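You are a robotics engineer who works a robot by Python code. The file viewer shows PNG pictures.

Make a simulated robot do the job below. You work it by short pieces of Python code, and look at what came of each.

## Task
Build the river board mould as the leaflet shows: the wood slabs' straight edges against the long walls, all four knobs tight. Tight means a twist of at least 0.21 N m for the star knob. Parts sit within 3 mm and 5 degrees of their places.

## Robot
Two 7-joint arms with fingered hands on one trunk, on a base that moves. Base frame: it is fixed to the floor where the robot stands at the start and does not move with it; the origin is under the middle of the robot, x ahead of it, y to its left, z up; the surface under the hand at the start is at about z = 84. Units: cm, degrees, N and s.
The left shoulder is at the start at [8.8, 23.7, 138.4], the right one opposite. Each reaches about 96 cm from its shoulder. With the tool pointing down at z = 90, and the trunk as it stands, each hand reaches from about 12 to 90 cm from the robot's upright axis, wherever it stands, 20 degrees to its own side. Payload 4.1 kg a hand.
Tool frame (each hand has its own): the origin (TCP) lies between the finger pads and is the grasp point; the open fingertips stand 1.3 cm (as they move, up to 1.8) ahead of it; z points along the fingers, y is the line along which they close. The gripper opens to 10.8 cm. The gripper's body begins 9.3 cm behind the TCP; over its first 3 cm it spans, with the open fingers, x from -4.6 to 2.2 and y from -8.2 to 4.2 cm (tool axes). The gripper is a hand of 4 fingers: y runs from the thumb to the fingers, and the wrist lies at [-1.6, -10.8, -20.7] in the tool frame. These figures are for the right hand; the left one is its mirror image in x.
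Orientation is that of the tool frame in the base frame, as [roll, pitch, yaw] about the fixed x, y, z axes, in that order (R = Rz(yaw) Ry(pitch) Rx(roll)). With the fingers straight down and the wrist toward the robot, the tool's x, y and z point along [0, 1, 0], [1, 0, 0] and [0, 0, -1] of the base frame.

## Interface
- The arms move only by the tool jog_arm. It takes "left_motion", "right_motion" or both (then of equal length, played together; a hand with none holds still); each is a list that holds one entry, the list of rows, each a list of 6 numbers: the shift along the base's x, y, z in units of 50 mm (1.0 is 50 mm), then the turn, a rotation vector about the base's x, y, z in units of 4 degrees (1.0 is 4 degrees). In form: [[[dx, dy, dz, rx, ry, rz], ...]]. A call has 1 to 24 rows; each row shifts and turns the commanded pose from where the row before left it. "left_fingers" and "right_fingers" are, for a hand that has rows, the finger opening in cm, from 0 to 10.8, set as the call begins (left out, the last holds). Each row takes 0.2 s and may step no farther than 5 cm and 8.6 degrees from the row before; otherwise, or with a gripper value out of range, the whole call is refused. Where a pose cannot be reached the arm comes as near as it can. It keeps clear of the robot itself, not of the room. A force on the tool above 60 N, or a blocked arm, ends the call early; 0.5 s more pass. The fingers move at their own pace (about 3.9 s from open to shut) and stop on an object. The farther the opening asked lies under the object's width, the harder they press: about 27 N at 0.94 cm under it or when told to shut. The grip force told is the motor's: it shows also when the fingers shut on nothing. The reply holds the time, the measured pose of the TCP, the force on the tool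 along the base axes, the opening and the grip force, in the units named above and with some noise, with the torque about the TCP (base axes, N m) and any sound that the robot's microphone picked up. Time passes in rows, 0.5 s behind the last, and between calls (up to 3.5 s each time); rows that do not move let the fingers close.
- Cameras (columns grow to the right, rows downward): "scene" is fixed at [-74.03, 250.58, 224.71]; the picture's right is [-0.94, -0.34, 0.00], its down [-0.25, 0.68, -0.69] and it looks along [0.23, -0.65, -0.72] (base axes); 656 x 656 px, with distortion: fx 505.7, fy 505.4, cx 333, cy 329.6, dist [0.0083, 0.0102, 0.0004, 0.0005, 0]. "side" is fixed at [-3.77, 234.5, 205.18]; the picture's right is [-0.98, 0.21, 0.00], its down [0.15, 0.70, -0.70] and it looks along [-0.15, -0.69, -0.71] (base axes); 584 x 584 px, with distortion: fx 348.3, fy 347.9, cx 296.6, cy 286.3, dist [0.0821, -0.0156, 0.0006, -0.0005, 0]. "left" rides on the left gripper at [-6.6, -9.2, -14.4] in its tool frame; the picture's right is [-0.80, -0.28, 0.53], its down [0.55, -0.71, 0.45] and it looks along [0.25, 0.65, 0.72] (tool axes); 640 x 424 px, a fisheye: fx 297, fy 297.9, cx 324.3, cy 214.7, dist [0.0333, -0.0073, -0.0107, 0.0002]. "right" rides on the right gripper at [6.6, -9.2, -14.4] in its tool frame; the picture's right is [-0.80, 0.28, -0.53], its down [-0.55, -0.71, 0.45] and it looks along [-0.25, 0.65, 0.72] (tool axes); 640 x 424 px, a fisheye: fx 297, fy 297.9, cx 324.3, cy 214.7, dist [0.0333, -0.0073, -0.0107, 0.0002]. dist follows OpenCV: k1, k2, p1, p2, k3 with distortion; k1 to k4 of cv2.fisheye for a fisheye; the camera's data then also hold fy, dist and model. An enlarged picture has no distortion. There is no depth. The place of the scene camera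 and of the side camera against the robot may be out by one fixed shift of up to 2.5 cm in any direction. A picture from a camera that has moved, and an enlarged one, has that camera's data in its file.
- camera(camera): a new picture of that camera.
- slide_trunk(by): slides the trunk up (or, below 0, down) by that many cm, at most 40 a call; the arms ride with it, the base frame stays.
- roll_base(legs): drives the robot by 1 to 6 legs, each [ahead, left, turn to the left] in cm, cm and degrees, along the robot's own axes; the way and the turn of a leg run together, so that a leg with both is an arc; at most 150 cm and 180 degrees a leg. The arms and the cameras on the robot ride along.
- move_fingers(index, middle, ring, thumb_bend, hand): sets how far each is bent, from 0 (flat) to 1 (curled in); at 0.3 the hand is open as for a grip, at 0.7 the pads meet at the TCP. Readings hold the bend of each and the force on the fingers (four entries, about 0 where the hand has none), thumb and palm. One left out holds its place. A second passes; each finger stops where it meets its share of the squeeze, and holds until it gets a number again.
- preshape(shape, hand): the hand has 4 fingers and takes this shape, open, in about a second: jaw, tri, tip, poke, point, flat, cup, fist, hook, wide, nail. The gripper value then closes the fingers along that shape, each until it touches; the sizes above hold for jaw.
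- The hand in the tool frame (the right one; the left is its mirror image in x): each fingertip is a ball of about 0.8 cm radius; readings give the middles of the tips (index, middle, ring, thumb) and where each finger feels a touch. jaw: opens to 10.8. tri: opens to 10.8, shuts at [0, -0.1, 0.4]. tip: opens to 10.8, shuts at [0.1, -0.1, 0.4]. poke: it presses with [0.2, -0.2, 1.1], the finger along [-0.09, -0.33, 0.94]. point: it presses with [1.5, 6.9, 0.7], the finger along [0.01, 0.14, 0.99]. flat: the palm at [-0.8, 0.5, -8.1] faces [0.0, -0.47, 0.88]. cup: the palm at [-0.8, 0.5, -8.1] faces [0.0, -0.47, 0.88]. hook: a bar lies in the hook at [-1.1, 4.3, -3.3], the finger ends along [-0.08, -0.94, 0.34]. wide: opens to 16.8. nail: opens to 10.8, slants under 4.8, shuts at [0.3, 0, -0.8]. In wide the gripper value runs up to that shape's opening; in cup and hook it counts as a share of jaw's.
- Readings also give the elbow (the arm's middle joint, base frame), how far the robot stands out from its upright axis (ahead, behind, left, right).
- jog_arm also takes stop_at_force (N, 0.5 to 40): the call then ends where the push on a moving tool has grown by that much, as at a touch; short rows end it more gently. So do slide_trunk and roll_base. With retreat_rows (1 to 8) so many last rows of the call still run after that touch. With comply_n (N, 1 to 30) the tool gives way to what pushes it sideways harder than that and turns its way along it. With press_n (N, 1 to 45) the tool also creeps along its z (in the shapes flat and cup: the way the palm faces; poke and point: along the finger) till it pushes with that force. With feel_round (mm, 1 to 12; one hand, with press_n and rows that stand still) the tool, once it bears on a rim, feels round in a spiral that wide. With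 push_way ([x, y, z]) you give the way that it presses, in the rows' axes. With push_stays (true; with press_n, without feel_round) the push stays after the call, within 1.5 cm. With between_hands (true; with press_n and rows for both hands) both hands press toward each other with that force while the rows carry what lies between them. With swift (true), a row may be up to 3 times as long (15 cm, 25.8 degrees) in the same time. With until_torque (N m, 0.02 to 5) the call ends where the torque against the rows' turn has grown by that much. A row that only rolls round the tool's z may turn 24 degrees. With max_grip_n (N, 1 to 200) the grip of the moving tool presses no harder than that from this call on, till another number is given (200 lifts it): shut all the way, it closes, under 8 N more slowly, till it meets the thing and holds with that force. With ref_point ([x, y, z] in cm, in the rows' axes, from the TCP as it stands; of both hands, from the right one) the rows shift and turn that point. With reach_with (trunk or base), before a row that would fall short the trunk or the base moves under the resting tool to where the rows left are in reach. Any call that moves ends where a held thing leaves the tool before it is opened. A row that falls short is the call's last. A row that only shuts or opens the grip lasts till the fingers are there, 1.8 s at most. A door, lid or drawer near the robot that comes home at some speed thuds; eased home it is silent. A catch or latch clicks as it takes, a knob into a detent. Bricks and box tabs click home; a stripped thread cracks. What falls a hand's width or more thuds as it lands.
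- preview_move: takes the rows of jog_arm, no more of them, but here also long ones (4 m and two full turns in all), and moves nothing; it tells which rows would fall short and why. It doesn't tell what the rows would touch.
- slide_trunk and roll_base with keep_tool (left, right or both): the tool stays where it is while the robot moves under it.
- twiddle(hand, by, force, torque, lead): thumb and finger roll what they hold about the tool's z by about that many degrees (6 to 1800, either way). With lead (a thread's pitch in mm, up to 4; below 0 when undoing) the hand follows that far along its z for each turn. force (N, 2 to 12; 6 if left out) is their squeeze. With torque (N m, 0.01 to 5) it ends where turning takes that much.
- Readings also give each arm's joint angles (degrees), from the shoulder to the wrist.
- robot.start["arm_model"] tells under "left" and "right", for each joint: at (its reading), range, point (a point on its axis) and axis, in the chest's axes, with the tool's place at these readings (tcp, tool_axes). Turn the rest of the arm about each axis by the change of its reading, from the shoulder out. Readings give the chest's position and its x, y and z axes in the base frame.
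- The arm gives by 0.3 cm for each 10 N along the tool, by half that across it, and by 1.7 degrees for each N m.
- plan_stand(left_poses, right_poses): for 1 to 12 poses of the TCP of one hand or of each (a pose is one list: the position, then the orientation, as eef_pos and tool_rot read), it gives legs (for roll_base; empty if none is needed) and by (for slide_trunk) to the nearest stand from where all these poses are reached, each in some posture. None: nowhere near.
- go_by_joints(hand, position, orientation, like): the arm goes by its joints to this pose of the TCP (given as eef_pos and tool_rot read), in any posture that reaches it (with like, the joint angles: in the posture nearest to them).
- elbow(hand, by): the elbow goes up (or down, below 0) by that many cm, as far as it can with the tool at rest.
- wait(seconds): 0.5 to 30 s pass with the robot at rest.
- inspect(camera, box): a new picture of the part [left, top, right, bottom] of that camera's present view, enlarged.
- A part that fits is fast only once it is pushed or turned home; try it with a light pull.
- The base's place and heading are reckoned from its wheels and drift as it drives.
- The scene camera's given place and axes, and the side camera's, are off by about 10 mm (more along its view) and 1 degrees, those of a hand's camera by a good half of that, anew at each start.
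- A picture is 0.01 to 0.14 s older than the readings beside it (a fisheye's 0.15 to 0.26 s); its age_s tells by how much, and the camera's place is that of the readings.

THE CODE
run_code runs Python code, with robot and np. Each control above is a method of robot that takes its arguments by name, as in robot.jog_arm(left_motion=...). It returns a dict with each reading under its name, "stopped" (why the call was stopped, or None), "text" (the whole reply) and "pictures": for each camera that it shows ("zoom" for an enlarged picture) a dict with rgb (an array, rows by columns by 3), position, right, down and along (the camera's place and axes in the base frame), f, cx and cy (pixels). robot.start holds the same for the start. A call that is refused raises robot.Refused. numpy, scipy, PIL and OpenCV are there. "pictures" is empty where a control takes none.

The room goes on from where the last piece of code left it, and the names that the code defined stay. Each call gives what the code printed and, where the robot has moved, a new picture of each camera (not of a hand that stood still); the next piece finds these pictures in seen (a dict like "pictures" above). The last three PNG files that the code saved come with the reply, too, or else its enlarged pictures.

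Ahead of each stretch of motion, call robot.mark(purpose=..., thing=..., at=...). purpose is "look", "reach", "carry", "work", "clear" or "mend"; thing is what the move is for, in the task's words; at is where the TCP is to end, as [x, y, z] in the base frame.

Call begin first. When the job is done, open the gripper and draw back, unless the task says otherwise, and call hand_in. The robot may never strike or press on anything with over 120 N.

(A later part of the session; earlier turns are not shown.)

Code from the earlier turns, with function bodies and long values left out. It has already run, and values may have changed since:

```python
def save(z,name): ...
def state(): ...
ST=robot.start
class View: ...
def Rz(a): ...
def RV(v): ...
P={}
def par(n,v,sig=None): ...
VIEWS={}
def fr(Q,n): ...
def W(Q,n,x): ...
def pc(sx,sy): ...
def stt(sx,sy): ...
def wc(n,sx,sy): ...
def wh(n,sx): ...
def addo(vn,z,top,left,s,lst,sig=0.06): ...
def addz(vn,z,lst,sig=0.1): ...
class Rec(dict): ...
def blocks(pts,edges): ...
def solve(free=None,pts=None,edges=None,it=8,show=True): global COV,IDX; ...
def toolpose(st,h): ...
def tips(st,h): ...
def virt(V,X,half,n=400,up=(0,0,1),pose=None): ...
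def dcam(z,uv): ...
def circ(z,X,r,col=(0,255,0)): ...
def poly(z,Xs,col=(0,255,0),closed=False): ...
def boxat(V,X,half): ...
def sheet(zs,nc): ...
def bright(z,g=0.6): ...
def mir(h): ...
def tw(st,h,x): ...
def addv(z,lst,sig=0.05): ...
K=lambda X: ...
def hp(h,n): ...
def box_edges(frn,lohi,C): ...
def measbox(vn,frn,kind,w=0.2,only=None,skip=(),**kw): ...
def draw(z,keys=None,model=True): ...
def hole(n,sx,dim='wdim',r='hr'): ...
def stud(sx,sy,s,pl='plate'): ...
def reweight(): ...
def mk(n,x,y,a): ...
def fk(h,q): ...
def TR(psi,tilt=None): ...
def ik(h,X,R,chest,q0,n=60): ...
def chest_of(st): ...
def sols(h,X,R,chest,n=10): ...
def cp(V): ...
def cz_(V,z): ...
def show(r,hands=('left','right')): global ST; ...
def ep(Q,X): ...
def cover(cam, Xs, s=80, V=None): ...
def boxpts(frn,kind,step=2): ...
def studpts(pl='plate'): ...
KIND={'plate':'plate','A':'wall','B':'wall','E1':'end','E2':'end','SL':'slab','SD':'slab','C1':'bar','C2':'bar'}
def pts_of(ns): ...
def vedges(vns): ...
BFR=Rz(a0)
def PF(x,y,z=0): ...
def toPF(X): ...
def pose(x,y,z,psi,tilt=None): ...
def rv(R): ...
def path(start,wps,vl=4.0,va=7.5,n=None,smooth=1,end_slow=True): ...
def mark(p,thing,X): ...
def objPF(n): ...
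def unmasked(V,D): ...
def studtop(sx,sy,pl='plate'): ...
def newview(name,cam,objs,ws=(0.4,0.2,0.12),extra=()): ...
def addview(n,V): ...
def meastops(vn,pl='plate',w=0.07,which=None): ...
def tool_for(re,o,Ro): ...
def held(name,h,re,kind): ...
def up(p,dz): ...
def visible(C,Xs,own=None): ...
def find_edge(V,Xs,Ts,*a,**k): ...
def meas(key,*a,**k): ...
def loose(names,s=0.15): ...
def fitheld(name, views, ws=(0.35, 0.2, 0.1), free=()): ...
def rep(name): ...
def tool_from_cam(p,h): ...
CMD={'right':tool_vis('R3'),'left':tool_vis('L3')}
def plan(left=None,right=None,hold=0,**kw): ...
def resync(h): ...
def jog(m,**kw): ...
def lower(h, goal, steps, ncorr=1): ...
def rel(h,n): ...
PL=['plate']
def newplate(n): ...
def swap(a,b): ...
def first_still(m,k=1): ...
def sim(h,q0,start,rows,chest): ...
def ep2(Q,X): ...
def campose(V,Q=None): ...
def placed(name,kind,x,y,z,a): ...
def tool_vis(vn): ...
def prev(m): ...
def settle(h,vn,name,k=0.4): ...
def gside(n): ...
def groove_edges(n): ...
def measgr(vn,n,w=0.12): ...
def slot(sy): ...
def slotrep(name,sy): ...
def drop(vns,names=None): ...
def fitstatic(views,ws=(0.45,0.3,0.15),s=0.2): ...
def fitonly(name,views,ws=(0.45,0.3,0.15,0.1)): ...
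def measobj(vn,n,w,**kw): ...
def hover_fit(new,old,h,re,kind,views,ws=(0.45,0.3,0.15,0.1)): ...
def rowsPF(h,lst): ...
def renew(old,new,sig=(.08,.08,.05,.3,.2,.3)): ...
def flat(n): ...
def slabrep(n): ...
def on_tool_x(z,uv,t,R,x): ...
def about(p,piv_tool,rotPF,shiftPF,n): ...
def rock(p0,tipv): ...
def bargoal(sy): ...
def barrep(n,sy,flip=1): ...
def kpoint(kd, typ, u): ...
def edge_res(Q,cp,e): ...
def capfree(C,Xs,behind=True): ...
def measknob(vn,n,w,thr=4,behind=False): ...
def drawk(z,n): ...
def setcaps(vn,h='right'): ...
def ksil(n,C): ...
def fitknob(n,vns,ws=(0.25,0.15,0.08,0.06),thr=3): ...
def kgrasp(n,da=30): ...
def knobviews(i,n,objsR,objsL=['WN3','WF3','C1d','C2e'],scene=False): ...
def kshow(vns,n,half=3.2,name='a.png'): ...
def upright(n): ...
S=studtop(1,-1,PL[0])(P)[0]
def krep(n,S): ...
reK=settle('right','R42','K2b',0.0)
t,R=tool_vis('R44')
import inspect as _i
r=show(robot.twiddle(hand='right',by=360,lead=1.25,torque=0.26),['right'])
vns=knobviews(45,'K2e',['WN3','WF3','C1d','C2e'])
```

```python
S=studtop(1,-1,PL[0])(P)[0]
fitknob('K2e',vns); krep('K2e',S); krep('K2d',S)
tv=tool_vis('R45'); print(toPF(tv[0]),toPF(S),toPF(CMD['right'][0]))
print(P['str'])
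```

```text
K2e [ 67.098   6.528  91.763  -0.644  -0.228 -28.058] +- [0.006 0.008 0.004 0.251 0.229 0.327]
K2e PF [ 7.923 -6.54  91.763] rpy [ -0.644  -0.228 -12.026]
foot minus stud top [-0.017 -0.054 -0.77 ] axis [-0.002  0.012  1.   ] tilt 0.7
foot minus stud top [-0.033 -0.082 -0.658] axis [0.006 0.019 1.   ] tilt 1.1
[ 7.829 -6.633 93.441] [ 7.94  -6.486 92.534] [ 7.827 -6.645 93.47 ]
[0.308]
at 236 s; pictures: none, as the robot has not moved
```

```python
for vn in ['L42','L43','L44','L45']:
    if vn in VIEWS:
        C,R=campose(VIEWS[vn]); print(vn,toPF(C),rv(R@campose(VIEWS['L45'])[1].T)@BFR)
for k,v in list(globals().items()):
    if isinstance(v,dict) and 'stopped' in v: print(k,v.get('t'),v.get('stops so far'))
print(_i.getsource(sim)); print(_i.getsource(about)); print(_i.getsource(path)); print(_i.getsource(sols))
print([j['range'] for j in robot.start['arm_model']['right']['joints']] if 'joints' in robot.start['arm_model']['right'] else robot.start['arm_model']['right'])
```

```text
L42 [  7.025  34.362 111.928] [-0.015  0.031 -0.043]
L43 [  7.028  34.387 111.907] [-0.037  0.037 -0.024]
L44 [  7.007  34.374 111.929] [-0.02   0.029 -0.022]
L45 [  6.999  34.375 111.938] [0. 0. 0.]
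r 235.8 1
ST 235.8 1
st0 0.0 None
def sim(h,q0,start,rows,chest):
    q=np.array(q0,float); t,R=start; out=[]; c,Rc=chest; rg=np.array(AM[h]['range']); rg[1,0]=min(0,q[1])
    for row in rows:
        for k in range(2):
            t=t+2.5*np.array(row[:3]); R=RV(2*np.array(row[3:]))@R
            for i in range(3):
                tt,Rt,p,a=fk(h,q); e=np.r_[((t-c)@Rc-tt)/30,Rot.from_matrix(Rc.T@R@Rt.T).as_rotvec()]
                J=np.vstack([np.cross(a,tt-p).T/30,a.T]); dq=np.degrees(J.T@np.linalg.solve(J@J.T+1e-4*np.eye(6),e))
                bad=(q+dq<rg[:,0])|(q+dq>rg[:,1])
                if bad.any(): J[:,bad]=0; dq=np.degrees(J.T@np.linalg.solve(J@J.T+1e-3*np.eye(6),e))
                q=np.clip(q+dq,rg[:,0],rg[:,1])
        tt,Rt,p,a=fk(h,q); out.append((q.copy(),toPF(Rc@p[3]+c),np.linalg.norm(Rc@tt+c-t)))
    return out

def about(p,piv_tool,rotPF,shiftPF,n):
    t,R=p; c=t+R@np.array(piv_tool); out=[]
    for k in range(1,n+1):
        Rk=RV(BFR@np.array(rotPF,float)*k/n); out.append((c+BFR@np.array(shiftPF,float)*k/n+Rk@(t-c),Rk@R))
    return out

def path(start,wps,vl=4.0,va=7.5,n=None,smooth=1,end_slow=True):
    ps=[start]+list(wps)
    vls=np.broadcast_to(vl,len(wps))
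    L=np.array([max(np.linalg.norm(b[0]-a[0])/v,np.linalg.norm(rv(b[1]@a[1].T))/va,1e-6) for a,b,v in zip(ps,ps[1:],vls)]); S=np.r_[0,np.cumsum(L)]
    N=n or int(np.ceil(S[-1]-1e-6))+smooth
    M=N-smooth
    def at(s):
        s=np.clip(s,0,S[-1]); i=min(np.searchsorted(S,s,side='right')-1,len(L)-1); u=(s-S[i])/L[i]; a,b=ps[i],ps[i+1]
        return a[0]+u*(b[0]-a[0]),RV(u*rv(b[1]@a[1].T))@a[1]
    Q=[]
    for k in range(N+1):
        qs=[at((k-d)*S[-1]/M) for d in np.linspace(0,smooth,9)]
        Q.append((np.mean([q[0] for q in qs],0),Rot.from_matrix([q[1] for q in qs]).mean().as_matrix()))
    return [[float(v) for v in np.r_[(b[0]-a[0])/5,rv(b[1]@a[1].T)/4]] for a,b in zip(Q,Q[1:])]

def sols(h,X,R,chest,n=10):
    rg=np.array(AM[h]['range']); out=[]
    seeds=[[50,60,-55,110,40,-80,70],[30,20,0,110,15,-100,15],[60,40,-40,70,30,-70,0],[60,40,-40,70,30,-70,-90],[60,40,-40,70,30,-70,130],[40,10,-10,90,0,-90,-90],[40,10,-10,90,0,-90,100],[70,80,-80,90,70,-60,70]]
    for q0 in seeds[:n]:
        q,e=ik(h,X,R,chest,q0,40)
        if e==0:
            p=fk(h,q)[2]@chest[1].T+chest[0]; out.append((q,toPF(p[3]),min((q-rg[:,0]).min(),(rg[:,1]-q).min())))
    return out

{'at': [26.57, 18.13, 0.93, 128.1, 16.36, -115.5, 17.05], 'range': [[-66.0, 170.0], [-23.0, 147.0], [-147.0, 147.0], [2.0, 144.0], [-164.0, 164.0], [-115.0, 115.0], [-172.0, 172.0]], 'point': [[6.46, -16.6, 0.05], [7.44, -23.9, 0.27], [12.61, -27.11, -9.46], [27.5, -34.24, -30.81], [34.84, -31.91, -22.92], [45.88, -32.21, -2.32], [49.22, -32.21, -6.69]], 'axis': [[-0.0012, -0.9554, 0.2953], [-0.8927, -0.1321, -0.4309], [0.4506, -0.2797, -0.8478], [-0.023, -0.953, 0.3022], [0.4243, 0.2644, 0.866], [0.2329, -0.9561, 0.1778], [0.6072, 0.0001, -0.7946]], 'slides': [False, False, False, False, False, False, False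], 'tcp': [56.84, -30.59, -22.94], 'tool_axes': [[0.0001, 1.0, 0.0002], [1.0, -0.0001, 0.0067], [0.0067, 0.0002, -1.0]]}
at 236 s; pictures: none, as the robot has not moved
```

```python
ch=chest_of(ST)
for sgn in (1,-1):
    rows=[[0,0,0,0,0,sgn*15/4.]]*10
    o=sim('right',ST['right_joint angles'],CMD['right'],rows,ch)
    for i,t in enumerate(o): print(15+sgn*15*(i+1),t[0].round(),t[1].round(),round(t[2],2))
    print(robot.preview_move(right_motion=[rows])['text'])
```

```text
30 [ 38.  40. -57. 118.  28. -71.  45.] [-19. -42. 108.] 0.0
45 [ 41.  44. -58. 116.  40. -61.  30.] [-18. -44. 111.] 0.0
60 [ 46.  47. -61. 114.  54. -54.  12.] [-16. -45. 114.] 0.0
75 [ 51.  49. -64. 110.  72. -50.  -9.] [-15. -45. 117.] 0.0
90 [ 56.  48. -65. 104.  88. -53. -32.] [-13. -43. 119.] 0.0
105 [ 59.  45. -64.  98. 100. -61. -52.] [-11. -41. 120.] 0.0
120 [ 61.  41. -64.  91. 107. -71. -68.] [-10. -39. 120.] 0.0
135 [ 63.  37. -64.  84. 110. -81. -82.] [ -8. -36. 120.] 0.0
150 [ 66.  33. -65.  79. 111. -90. -95.] [ -7. -33. 121.] 0.0
165 [  68.   29.  -67.   75.  110.  -98. -108.] [ -6. -31. 121.] 0.0
every row is in reach
right fingertips at the last pose, as now bent (base frame): [[61.9, 9.5, 93.1], [67.8, 7.0, 98.6], [69.1, 8.3, 99.5], [72.6, 3.9, 93.2]]
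0 [ 36.  30. -56. 116.  12. -92.  69.] [-19. -36. 104.] 0.0
-15 [  36.   25.  -55.  113.    7. -103.   79.] [-19. -33. 103.] 0.0
-30 [  36.   19.  -54.  108.    3. -112.   88.] [-19. -30. 102.] 0.0
-45 [  56.   29.  -75.  109.   31. -114.  127.] [-10. -33. 113.] 0.0
-60 [  67.   29.  -84.  107.   50. -113.  150.] [ -7. -31. 119.] 0.0
-75 [  72.   27.  -87.  102.   63. -113.  165.] [ -5. -29. 122.] 0.0
-90 [  71.   25.  -83.   93.   70. -115.  171.] [ -5. -27. 121.] 1.06
-105 [  73.   20.  -81.   77.   77. -115.  171.] [ -5. -24. 121.] 3.64
-120 [  77.    9.  -85.   51.   88. -115.  171.] [ -5. -16. 122.] 5.77
-135 [ 110.    2. -147.   68.  161.  -73.  171.] [ -7.  -7. 139.] 0.99
right hand would fall short: row 7, 8, 9, 10 (row 7: joint 6, 7 at its end (1 is at the shoulder); short by 0.1 cm and 4.0 degrees; another posture of the arm reaches the last pose; with reach_with the robot looks for a place from which the rows are in reach)
right fingertips at the last pose, as now bent (base frame): [[61.8, 3.6, 93.1], [67.0, 7.4, 98.6], [66.4, 9.2, 99.5], [72.0, 10.0, 93.2]]
at 236 s; pictures: scene, side
```

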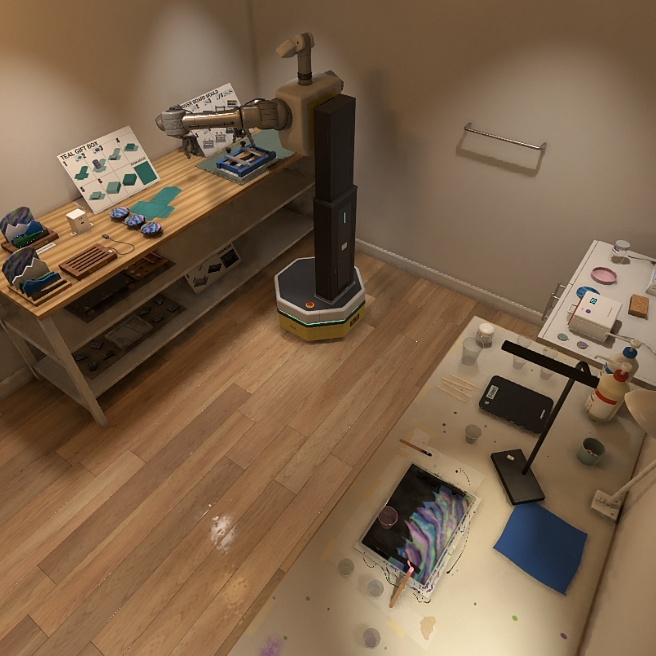

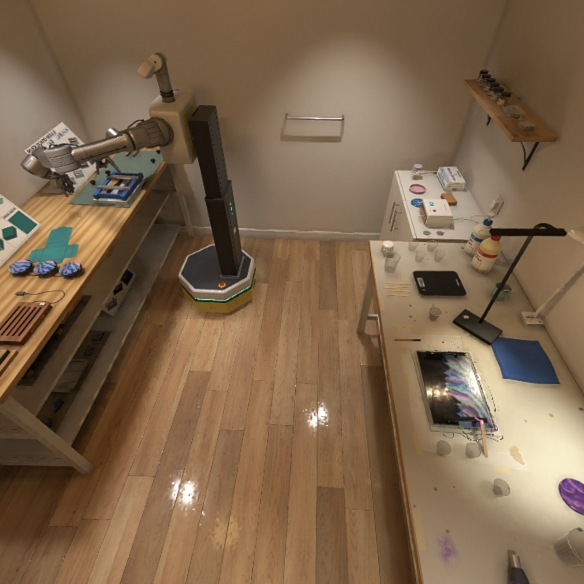

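```python
def kpose(S,zfoot,psi):
    x,y,_=toPF(S); p=pose(x,y,zfoot+2.15,psi); return p[0]+p[1]@[0.04,0.05,0],p[1]
def psi_of(R): return np.degrees(np.arctan2((BFR.T@R)[1,1],(BFR.T@R)[0,1]))
Sk=P['K2e'][:3].copy(); zf=91.76
g=kpose(Sk,zf,136.5); mark('work','star knob',g[0])
m=plan(right=[g],va=8.2); 
if prev(m): jog(m,right_fingers=4.6)
```

```text
right rows 16 q [ 63.  36. -63.  84. 109. -83. -83.] elbow end [ -8. -36. 120.] min y -44.7 min z 107 err 0.0
every row is in reach
t 239.5 stopped None
right PF [ 7.823 -6.296 93.85 ] psi 136.77 z [-0.004 -0.004 -1.   ] F [0.081 0.44  0.   ] T [-0.036  0.052  0.   ] open 4.56 grip 0.1
   ff [0.0, 0.0, 0.0, 0.0, 0.0, 0.0] tips [[0.02, 3.1, 0.39], [-0.88, -0.42, -5.1], [-2.76, -0.84, -5.96], [-0.25, -3.1, 0.26]] 
   q [62.3, 36.2, -61.3, 85.4, 107.4, -84.2, -81.3] elbow [ -9. -36. 119.]
  * right joints allow a turn about the tool's z of [170.0, -120.0]
  * stops so far 1
   cmd [ 7.859 -6.535 93.91 ]
at 239 s; pictures: scene, right, side
```

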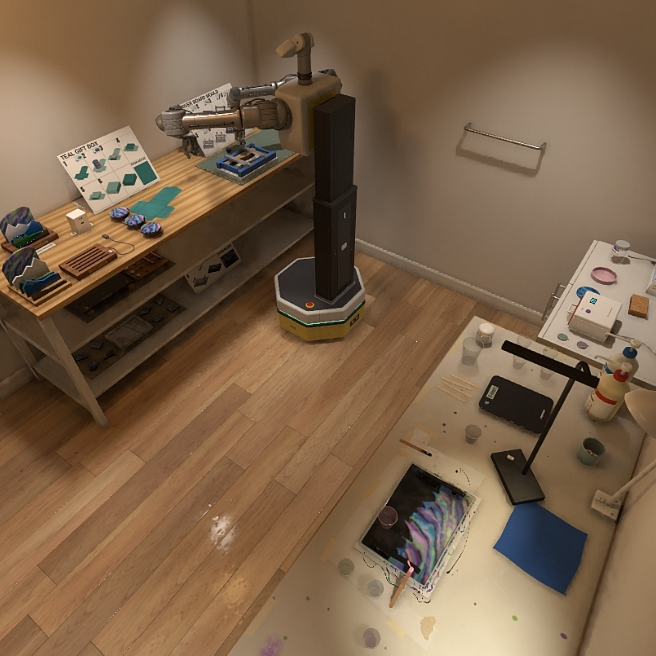

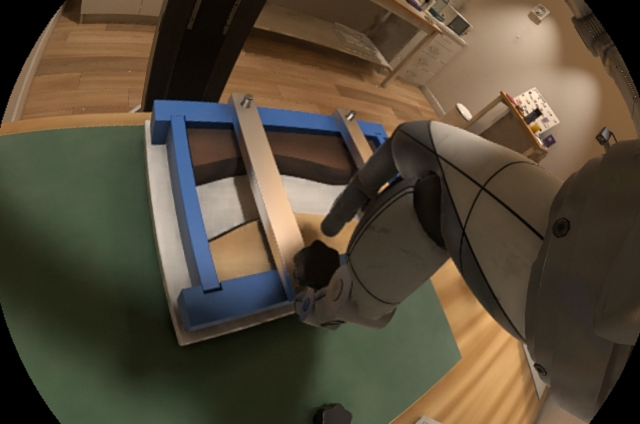

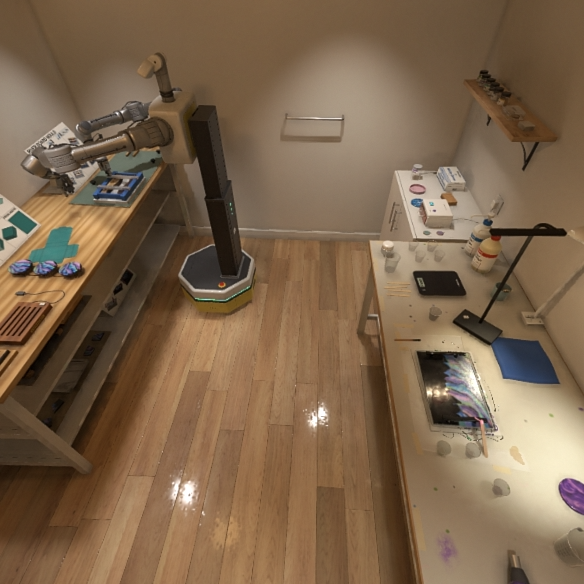

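```python
vns=knobviews(46,'K2e',['WN3','WF3','C1d','C2e'])
tv=tool_vis('R46'); print(toPF(tv[0]),toPF(Sk),toPF(CMD['right'][0]),psi_of(tv[1]))
print('knob in tool',tv[1].T@(W(P,'K2e',[0,0,1.8])-tv[0]))
kshow(vns,'K2e',half=4.5)
```

```text
v_R46 [-0.135 -0.156  0.186 -0.374  0.458  0.378] +- [0.019 0.032 0.017 0.063 0.047 0.046]
v_L46 [ 0.029  0.123  0.122  0.254 -0.008 -0.035] +- [0.021 0.014 0.018 0.024 0.035 0.021]
[ 7.626 -6.231 93.792] [ 7.923 -6.54  91.763] [ 7.859 -6.535 93.91 ] 136.0092680974711
knob in tool [ 0.003 -0.412  0.227]
at 239 s; pictures: a.png
```

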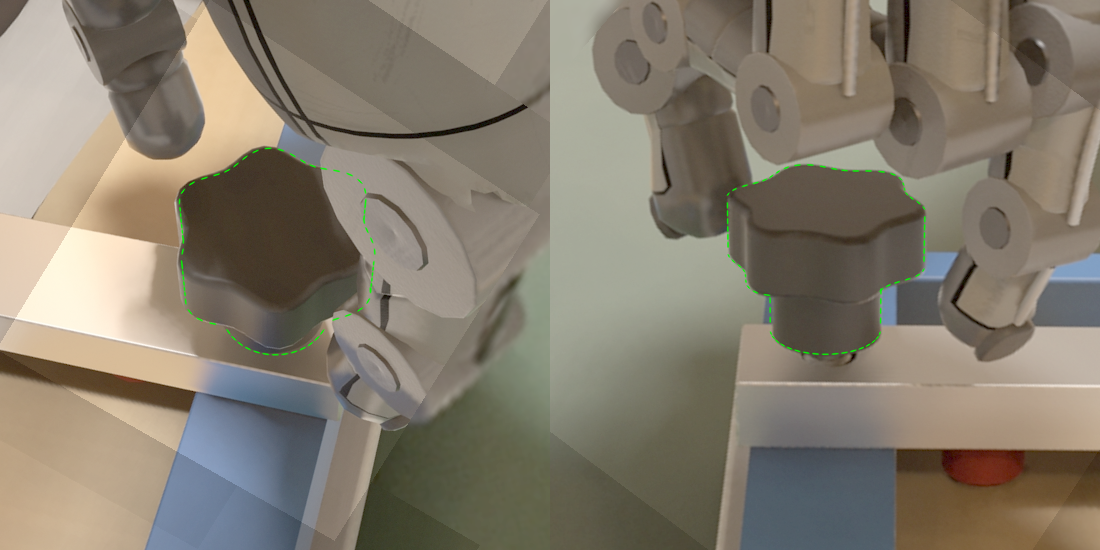

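```python
def turnrows(ang,shiftPF,step=8.2):
    n=int(np.ceil(abs(ang)/step)); return [tuple(np.array(shiftPF,float)/n)+(0,0,ang/n)]*n
c=(CMD['right'][0]-tv[0])@BFR; print(c)
m=rowsPF('right',[tuple(c)]+[(0,0,0)]*4+turnrows(-150,-c*0.9+[0,0,-0.05]))
if prev(m): r=jog(m,right_fingers=0,max_grip_n=10,until_torque=0.15)
```

```text
[ 0.233 -0.304  0.118]
right rows 24 q [  37.   27.  -56.  114.   10. -101.   80.] elbow end [-18. -34. 104.] min y -44.7 min z 104 err 0.0
every row is in reach
t 244.7 stopped None
right PF [ 7.804 -6.447 93.85 ] psi -13.73 z [ 0.003  0.006 -1.   ] F [ 5.676 -1.279  0.6  ] T [-0.007 -0.085  0.04 ] open 2.49 grip 9.5
   ff [12.1, 0.0, 0.0, 0.0, 6.2, 0.0] tips [[0.0, 2.25, 0.48], [-0.94, -0.27, -6.25], [-2.77, -0.37, -7.1], [-0.08, -1.85, 0.25]] 
   q [37.9, 27.4, -57.2, 115.3, 10.1, -102.0, 81.7] elbow [-18. -35. 104.]
  * right_touch [[0.06, 1.76, 0.46], None, None, [-0.07, -1.31, 0.26]]
  * right joints allow a turn about the tool's z of [20.0, -270.0]
  * stops so far 1
   cmd [ 7.882 -6.565 93.872]
at 245 s; pictures: scene, right, side
```

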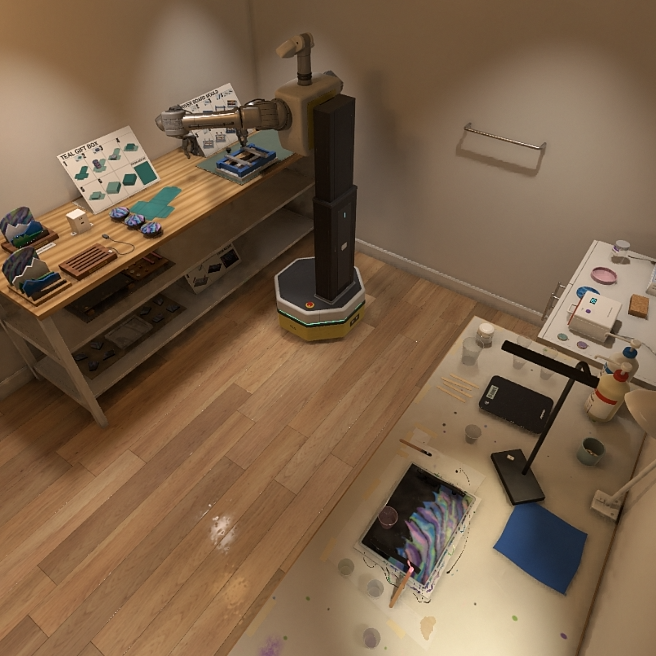

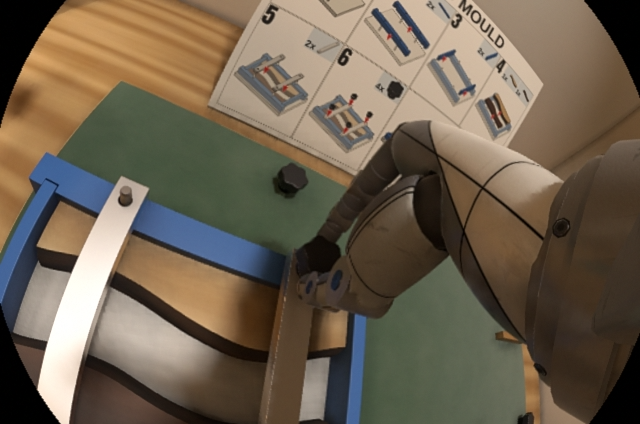

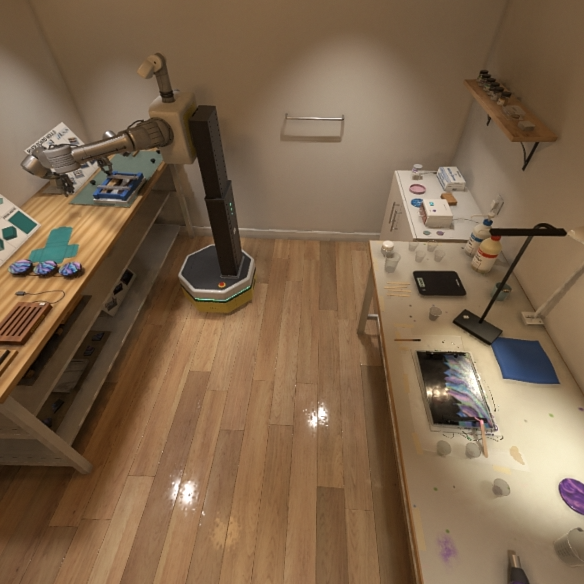

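```python
par('K2f',list(P['K2e']),[1,1,1,6,6,20]); KIND['K2f']=KIND['K2d']; P['K2f'][2]-=0.05; P['K2f'][5]+=psi_of(CMD['right'][1])-136.5
vns=knobviews(47,'K2f',['WN3','WF3','C1d','C2e']); fitknob('K2f',vns); krep('K2f',S)
tv=tool_vis('R47'); print(toPF(tv[0]),toPF(Sk),toPF(CMD['right'][0]),psi_of(tv[1]))
print('knob in tool',tv[1].T@(W(P,'K2f',[0,0,1.8])-tv[0])); print(toPF(campose(VIEWS['L47'])[0]))
kshow(vns,'K2f',half=4.5)
```

```text
v_R47 [ 0.05   0.2   -0.106  0.391 -0.28  -0.842] +- [0.026 0.034 0.025 0.084 0.089 0.058]
v_L47 [ 0.047  0.051  0.108  0.223 -0.044 -0.062] +- [0.021 0.014 0.019 0.024 0.035 0.02 ]
K2f [  67.098    6.534   91.708    1.357   -0.393 -175.338] +- [0.008 0.01  0.006 0.305 0.282 0.42 ]
K2f PF [ 7.921 -6.534 91.708] rpy [   1.357   -0.393 -159.306]
foot minus stud top [-0.019 -0.048 -0.826] axis [-0.002  0.025  1.   ] tilt 1.4
[ 7.755 -6.461 93.917] [ 7.923 -6.54  91.763] [ 7.882 -6.565 93.872] -12.615572879044127
knob in tool [0.006 0.164 0.41 ]
[  7.041  34.388 111.909]
at 245 s; pictures: a.png
```

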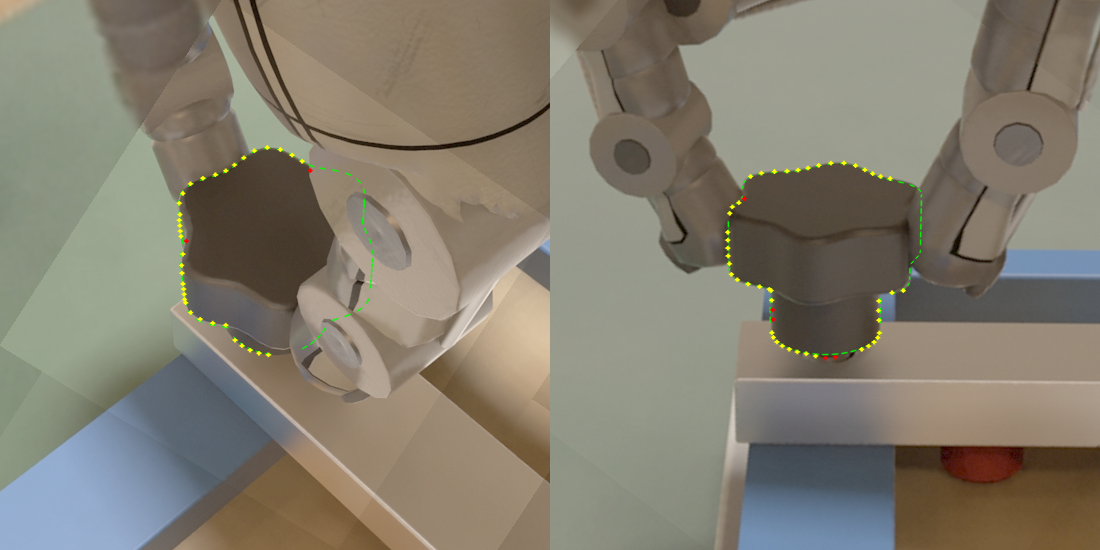

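```python
def rewind(ang,shiftPF,opening=4.6):
    s=np.array(shiftPF,float)/2; n=int(np.ceil((ang-14)/15.2)); z=CMD['right'][1][:,2]@BFR
    rows=[(0,0,0),tuple(s)+(0,0,7)]+[(0,0,0)+tuple(-z*(ang-14)/n)]*n+[tuple(s)+(0,0,7)]
    m=rowsPF('right',rows); assert prev(m); return jog(m,right_fingers=opening)
def turn(ang,shiftPF,tq=0.15,grip=10,step=8.2):
    m=rowsPF('right',[(0,0,0)]+turnrows(-ang,shiftPF,step)); assert prev(m); return jog(m,right_fingers=0,max_grip_n=grip,until_torque=tq)
r=rewind(180,[0.2,-0.28,0.1])
vns=knobviews(48,'K2f',['WN3','WF3','C1d','C2e'])
tv=tool_vis('R48'); print(toPF(tv[0]),toPF(Sk),toPF(CMD['right'][0]),psi_of(tv[1]))
print('knob in tool',tv[1].T@(W(P,'K2f',[0,0,1.8])-tv[0])); print(toPF(campose(VIEWS['L48'])[0]))
kshow(vns,'K2f',half=4.5)
```

```text
right rows 14 q [  70.   30.  -69.   75.  110.  -98. -109.] elbow end [ -6. -30. 122.] min y -44.9 min z 105 err 0.0
every row is in reach
t 249.8 stopped None
right PF [ 7.983 -6.635 93.88 ] psi 166.57 z [ 0.004  0.003 -1.   ] F [1.07  0.621 0.3  ] T [ 0.015  0.056 -0.01 ] open 4.62 grip 0.0
   ff [0.1, 0.0, 0.0, 0.1, 0.0, 0.0] tips [[0.04, 3.16, 0.56], [-0.94, -0.33, -5.14], [-2.67, -0.84, -5.96], [-0.29, -3.15, 0.27]] 
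   q [68.5, 30.0, -67.0, 76.9, 109.2, -98.5, -107.0] elbow [ -6. -31. 121.]
  * right joints allow a turn about the tool's z of [200.0, -90.0]
  * stops so far 1
   cmd [ 8.082 -6.845 93.972]
v_R48 [ 0.064 -0.274  0.099 -0.446  0.278  0.51 ] +- [0.028 0.024 0.01  0.049 0.056 0.018]
v_L48 [ 0.027  0.146  0.134  0.315  0.019 -0.038] +- [0.021 0.014 0.019 0.024 0.035 0.021]
[ 7.805 -6.47  93.944] [ 7.923 -6.54  91.763] [ 8.082 -6.845 93.972] 165.91988449262115
knob in tool [-0.008 -0.112  0.436]
[  7.061  34.44  111.889]
at 250 s; pictures: scene, right, side, a.png
```

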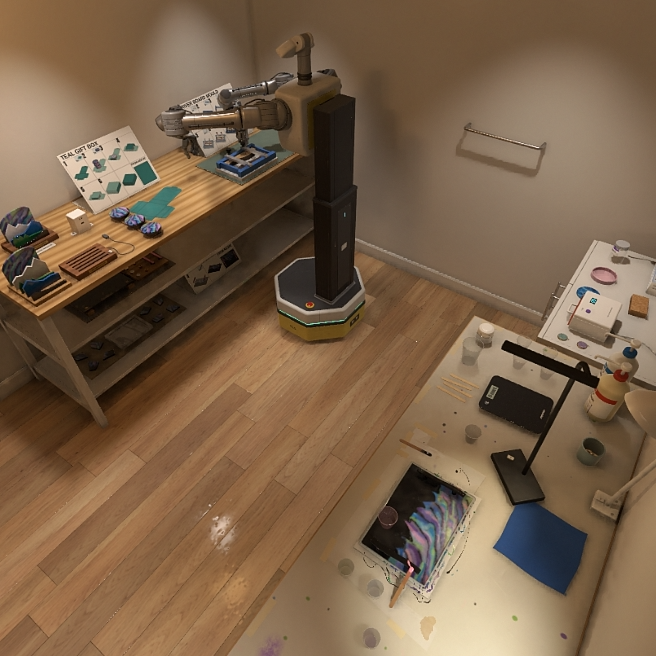

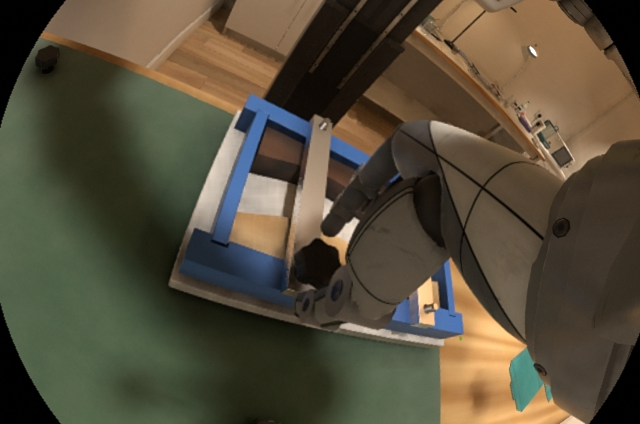

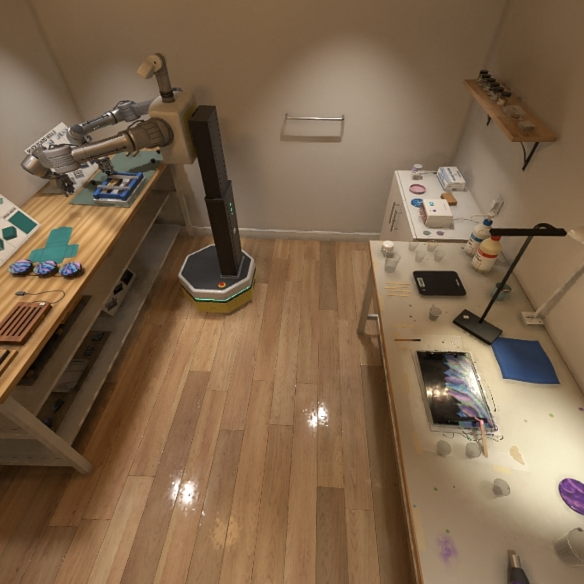

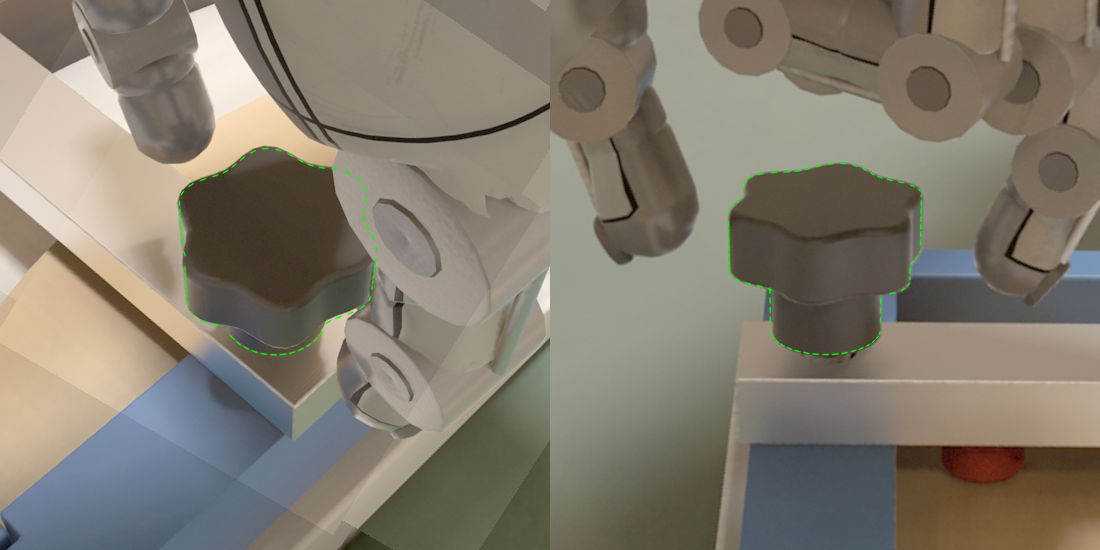

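```python
r=turn(180,[0.08,0.17,-0.14])
```

```text
right rows 23 q [  40.   29.  -59.  114.   12. -100.   83.] elbow end [-17. -35. 106.] min y -45.1 min z 106 err 0.0
every row is in reach
t 256.1 stopped None
right PF [ 8.031 -6.476 93.7  ] psi -13.72 z [-0.003  0.008 -1.   ] F [-1.249 -0.36   3.8  ] T [0.027 0.05  0.07 ] open 2.62 grip 9.9
   ff [9.1, 0.0, 0.1, 0.0, 10.0, 0.0] tips [[0.03, 1.93, 0.39], [-0.88, -0.28, -6.36], [-2.73, -0.43, -7.08], [-0.05, -2.2, 0.29]] 
   q [39.3, 28.6, -58.5, 114.7, 12.0, -101.1, 83.4] elbow [-17. -35. 105.]
  * right_touch [[0.12, 1.38, 0.35], None, None, [-0.1, -1.65, 0.24]]
  * right joints allow a turn about the tool's z of [20.0, -260.0]
  * stops so far 1
   cmd [ 8.162 -6.675 93.832]
at 256 s; pictures: scene, right, side
```

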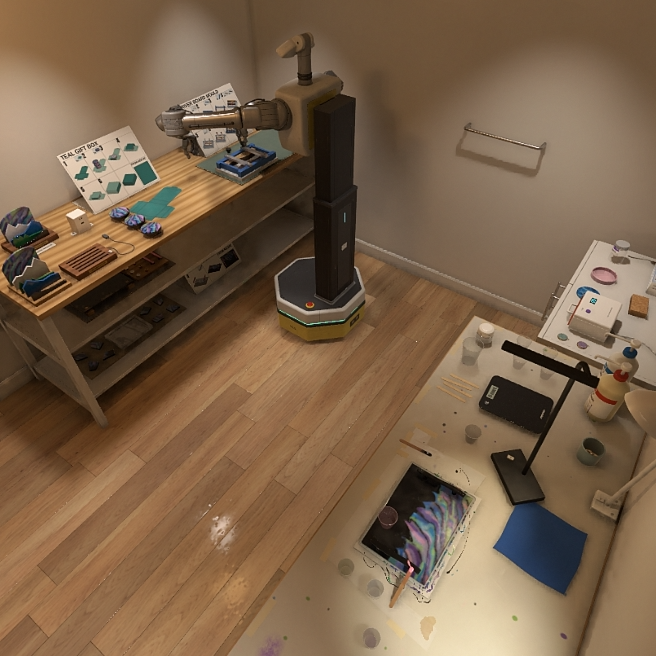

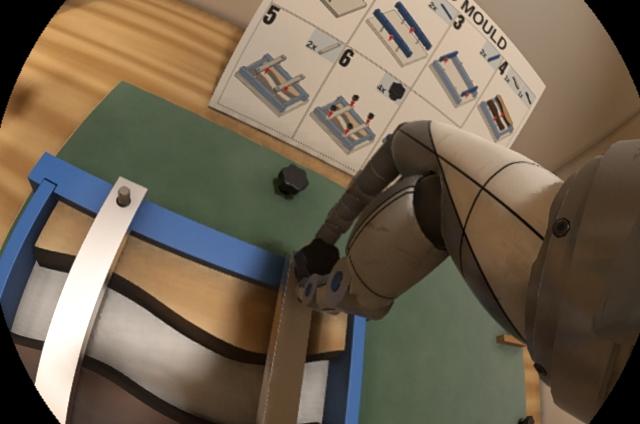

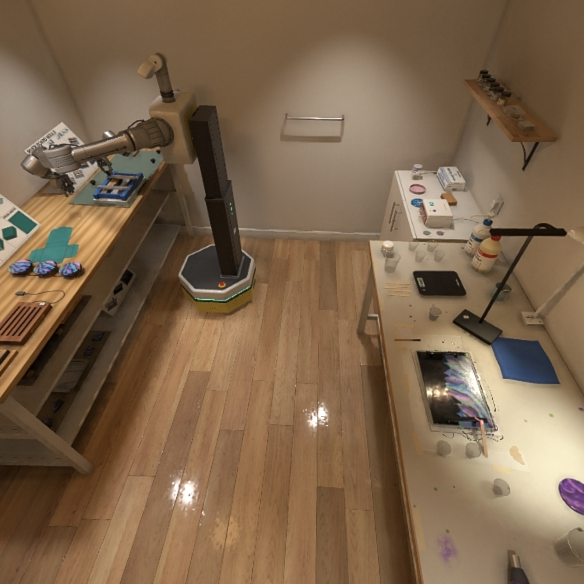

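```python
def kmeas(i,n,n0,dz,dyaw,objs=['WN3','WF3','C1d','C2e'],sh=True):
    global tv,vns
    par(n,list(P[n0]),[1,1,1,6,6,20]); KIND[n]=KIND[n0]; P[n][2]+=dz; P[n][5]=(P[n][5]+dyaw+30)%60-30
    vns=knobviews(i,n,objs); fitknob(n,vns); krep(n,S)
    tv=tool_vis('R%d'%i); print('tcp vis',toPF(tv[0]),'cmd',toPF(CMD['right'][0]),'psi',psi_of(tv[1]),psi_of(CMD['right'][1]))
    print('knob in tool',tv[1].T@(W(P,n,[0,0,1.8])-tv[0]),'Lcam',toPF(campose(VIEWS['L%d'%i])[0]),'gap %.3f'%(P[n][2]-91.38))
    if sh: kshow(vns,n,half=4.0)
for k in range(3):
    r=rewind(180,[-0.04,-0.17,0.0]); 
    if r['stopped']: break
    r=turn(180,[0.04,0.17,-0.0625])
    if r['stopped']: break
kmeas(49,'K2g','K2f',-0.25,0)
```

```text
right rows 14 q [  70.   30.  -70.   74.  111.  -97. -110.] elbow end [ -6. -30. 122.] min y -44.9 min z 106 err 0.0
every row is in reach
t 260.8 stopped None
right PF [ 7.987 -6.541 93.65 ] psi 166.57 z [ 0.004  0.001 -1.   ] F [-0.124  0.068  0.   ] T [-0.022  0.004  0.02 ] open 4.6 grip 0.2
   ff [0.0, 0.1, 0.0, 0.0, 0.0, 0.0] tips [[0.02, 3.13, 0.37], [-1.02, -0.43, -5.17], [-2.68, -0.74, -5.97], [-0.38, -3.12, 0.21]] 
   q [69.3, 30.3, -68.9, 76.8, 110.2, -97.0, -107.6] elbow [ -6. -31. 122.]
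  * right joints allow a turn about the tool's z of [200.0, -90.0]
  * stops so far 1
   cmd [ 8.122 -6.845 93.832]
right rows 23 q [  41.   30.  -61.  114.   14. -100.   86.] elbow end [-16. -36. 107.] min y -45.3 min z 107 err 0.0
every row is in reach
t 267.1 stopped None
right PF [ 7.894 -6.505 93.64 ] psi -13.43 z [-0.002  0.006 -1.   ] F [ 1.117 -2.072 -0.4  ] T [-0.014 -0.025  0.05 ] open 2.6 grip 9.9
   ff [8.8, 0.1, 0.0, 0.1, 8.8, 0.0] tips [[-0.1, 2.03, 0.43], [-1.03, -0.28, -6.4], [-2.71, -0.37, -7.13], [-0.15, -2.12, 0.27]] 
   q [40.7, 30.0, -60.7, 115.2, 13.4, -100.3, 85.7] elbow [-17. -36. 106.]
  * right_touch [[-0.01, 1.59, 0.39], None, None, [0.02, -1.46, 0.32]]
  * right joints allow a turn about the tool's z of [20.0, -260.0]
  * stops so far 1
   cmd [ 8.162 -6.675 93.769]
right rows 14 q [  71.   30.  -72.   74.  113.  -96. -110.] elbow end [ -6. -30. 123.] min y -45.2 min z 106 err 0.0
every row is in reach
t 271.5 stopped None
right PF [ 7.907 -6.553 93.68 ] psi 166.67 z [ 0.004  0.001 -1.   ] F [ 0.015 -0.412  0.5  ] T [ 0.022 -0.004 -0.01 ] open 4.65 grip 0.1
   ff [0.0, 0.0, 0.0, 0.0, 0.0, 0.0] tips [[-0.02, 3.07, 0.37], [-1.02, -0.34, -5.09], [-2.64, -0.82, -5.97], [-0.35, -3.07, 0.33]] 
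   q [70.4, 30.3, -70.7, 76.4, 111.5, -95.9, -108.3] elbow [ -6. -31. 122.]
  * right joints allow a turn about the tool's z of [250.0, -90.0]
  * stops so far 1
   cmd [ 8.122 -6.845 93.769]
right rows 23 q [ 43.  32. -63. 115.  16. -99.  88.] elbow end [-16. -36. 108.] min y -45.4 min z 108 err 0.0
every row is in reach
t 277.9 stopped None
right PF [ 7.848 -6.528 93.66 ] psi -13.63 z [ 0.004  0.001 -1.   ] F [ 4.062 -4.345 -0.3  ] T [-0.041 -0.074  0.   ] open 2.18 grip 10.5
   ff [11.7, 0.1, 0.0, 0.0, 6.6, 0.0] tips [[-0.04, 2.02, 0.49], [-0.92, -0.2, -6.3], [-2.75, -0.38, -7.07], [-0.13, -2.04, 0.29]] 
   q [42.6, 31.5, -63.4, 115.9, 14.6, -100.0, 88.5] elbow [-16. -36. 108.]
  * right_touch [[-0.02, 1.51, 0.53], None, None, [0.02, -1.48, 0.3]]
  * right joints allow a turn about the tool's z of [20.0, -270.0]
  * stops so far 1
   cmd [ 8.162 -6.675 93.707]
right rows 14 q [  73.   30.  -74.   74.  114.  -94. -110.] elbow end [ -5. -30. 123.] min y -45.5 min z 107 err 0.0
every row is in reach
t 283.8 stopped None
right PF [ 7.851 -6.684 93.6  ] psi 166.27 z [-0.    -0.002 -1.   ] F [-0.436 -1.375  0.   ] T [0.01  0.003 0.   ] open 4.44 grip 0.0
   ff [0.0, 0.0, 0.0, 0.0, 0.0, 0.0] tips [[0.0, 3.02, 0.49], [-0.87, -0.39, -5.07], [-2.69, -0.78, -5.94], [-0.32, -3.14, 0.32]] 
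   q [71.5, 30.9, -72.6, 76.7, 113.2, -94.7, -108.3] elbow [ -6. -31. 123.]
  * right joints allow a turn about the tool's z of [250.0, -90.0]
  * stops so far 1
   cmd [ 8.122 -6.845 93.707]
right rows 23 q [ 45.  33. -66. 115.  17. -98.  91.] elbow end [-15. -37. 109.] min y -45.5 min z 109 err 0.0
every row is in reach
t 289.9 stopped None
right PF [ 7.866 -6.409 93.69 ] psi -13.43 z [ 0.     0.009 -1.   ] F [ 6.015  0.796 -0.5  ] T [ 0.003 -0.082  0.04 ] open 2.5 grip 9.6
   ff [11.4, 0.0, 0.0, 0.0, 5.7, 0.0] tips [[-0.03, 1.98, 0.47], [-0.89, -0.26, -6.41], [-2.76, -0.52, -7.16], [-0.14, -1.91, 0.34]] 
   q [44.4, 33.2, -65.6, 116.6, 16.5, -98.9, 91.2] elbow [-15. -37. 108.]
  * right_touch [[-0.02, 1.62, 0.51], None, None, [0.01, -1.41, 0.26]]
  * right joints allow a turn about the tool's z of [70.0, -270.0]
  * stops so far 1
   cmd [ 8.162 -6.675 93.644]
v_R49 [ 0.006  0.36  -0.001  0.302 -0.411 -0.196] +- [0.026 0.034 0.026 0.085 0.09  0.058]
v_L49 [ 0.142  0.172  0.044  0.258  0.05  -0.091] +- [0.021 0.014 0.019 0.024 0.035 0.021]
K2g [67.1    6.538 91.457 -1.12   0.611  6.108] +- [0.008 0.011 0.006 0.309 0.287 0.45 ]
K2g PF [ 7.922 -6.53  91.457] rpy [-1.12   0.611 22.139]
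foot minus stud top [-0.018 -0.045 -1.077] axis [0.003 0.022 1.   ] tilt 1.3
tcp vis [ 7.844 -6.476 93.759] cmd [ 8.162 -6.675 93.644] psi -12.955577549019077 -13.500000000004917
knob in tool [-0.002  0.083  0.503] Lcam [  7.094  34.398 111.881] gap 0.077
at 290 s; pictures: scene, side, a.png
```

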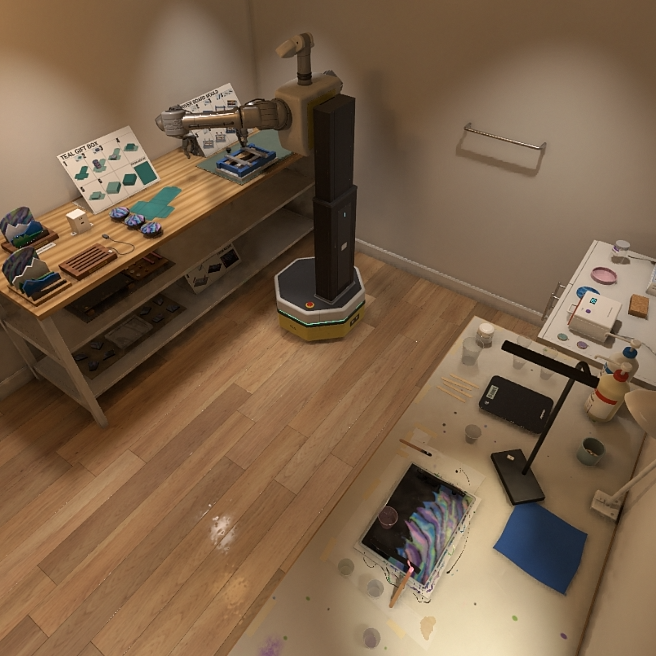

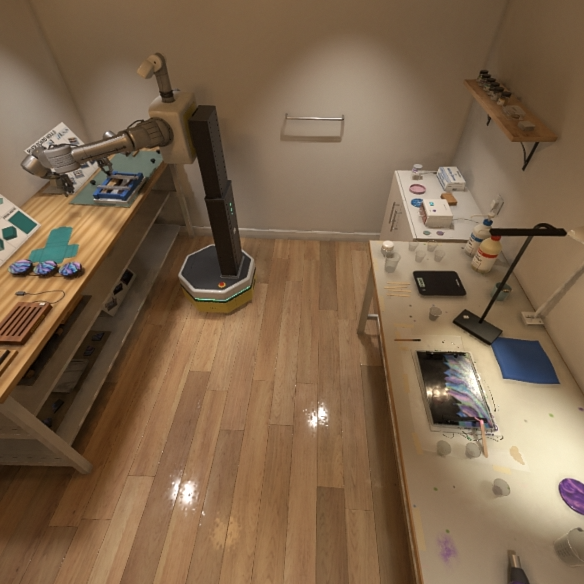

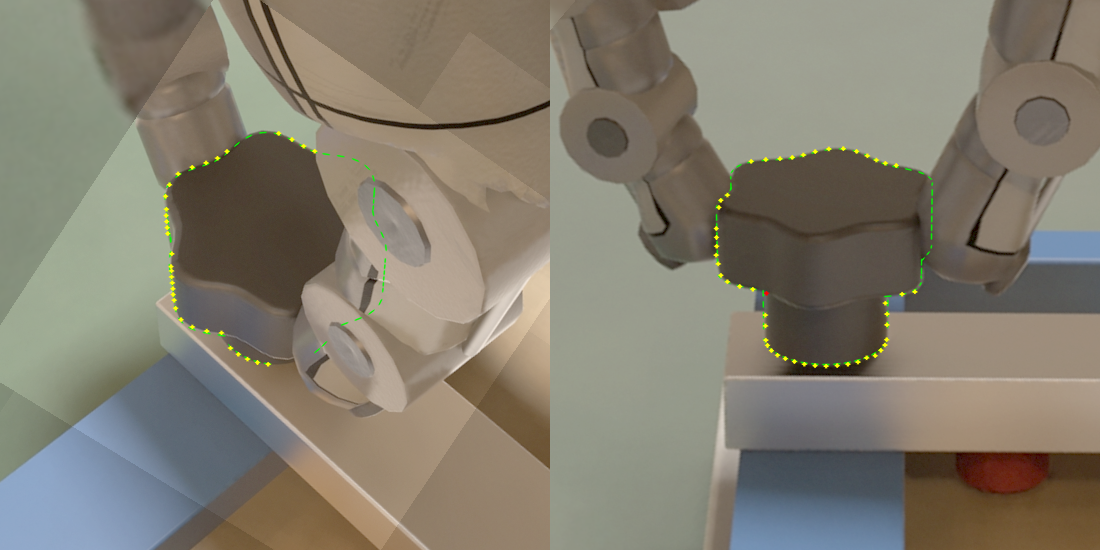

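```python
r=rewind(180,[0.1,-0.17,-0.1])
r=turn(180,[0.06,0.17,-0.0625])
kmeas(50,'K2h','K2g',-0.06,psi_of(CMD['right'][1])+13.5)
```

```text
right rows 14 q [  74.   30.  -76.   74.  116.  -93. -111.] elbow end [ -5. -30. 124.] min y -45.5 min z 109 err 0.0
every row is in reach
t 295.5 stopped None
right PF [ 8.067 -6.601 93.54 ] psi 166.67 z [ 0.005  0.    -1.   ] F [ 0.112 -1.112  0.6  ] T [-0.019 -0.006  0.01 ] open 4.64 grip 0.1
   ff [0.1, 0.1, 0.0, 0.0, 0.0, 0.1] tips [[0.05, 3.12, 0.44], [-1.0, -0.41, -5.09], [-2.77, -0.74, -6.04], [-0.27, -3.17, 0.39]] 
   q [72.9, 31.0, -75.1, 76.4, 114.6, -93.1, -109.3] elbow [ -6. -31. 124.]
  * right joints allow a turn about the tool's z of [250.0, -80.0]
  * stops so far 1
   cmd [ 8.262 -6.845 93.544]
right rows 23 q [ 47.  34. -69. 115.  19. -96.  93.] elbow end [-14. -37. 110.] min y -45.4 min z 110 err 0.0
every row is in reach
t 301.8 stopped None
right PF [ 7.983 -6.708 93.62 ] psi -13.33 z [-0.     0.005 -1.   ] F [ 4.883 -2.86   0.5  ] T [-0.025 -0.059  0.03 ] open 2.42 grip 9.4
   ff [12.3, 0.0, 0.1, 0.0, 7.1, 0.1] tips [[-0.05, 1.96, 0.48], [-0.8, -0.27, -6.25], [-2.65, -0.52, -7.06], [-0.09, -2.06, 0.31]] 
   q [46.3, 34.4, -68.0, 116.7, 18.0, -97.9, 93.6] elbow [-15. -37. 110.]
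  * right_touch [[0.03, 1.62, 0.54], None, None, [0.03, -1.44, 0.27]]
  * right joints allow a turn about the tool's z of [70.0, -270.0]
  * stops so far 1
   cmd [ 8.322 -6.675 93.482]
v_R50 [ 0.125  0.35  -0.101  0.821 -0.566 -0.69 ] +- [0.025 0.032 0.024 0.08  0.087 0.056]
v_L50 [ 0.136  0.166  0.061  0.259  0.044 -0.098] +- [0.021 0.015 0.019 0.025 0.034 0.021]
K2h [67.097  6.551 91.404 -0.741  0.82   6.997] +- [0.007 0.01  0.006 0.281 0.272 0.403]
K2h PF [ 7.916 -6.518 91.404] rpy [-0.741  0.82  23.029]
foot minus stud top [-0.024 -0.033 -1.13 ] axis [0.008 0.017 1.   ] tilt 1.1
tcp vis [ 7.904 -6.595 93.62 ] cmd [ 8.322 -6.675 93.482] psi -12.184607774709 -13.500000000007432
knob in tool [0.108 0.002 0.417] Lcam [  7.067  34.351 111.905] gap 0.024
at 302 s; pictures: scene, side, a.png
```

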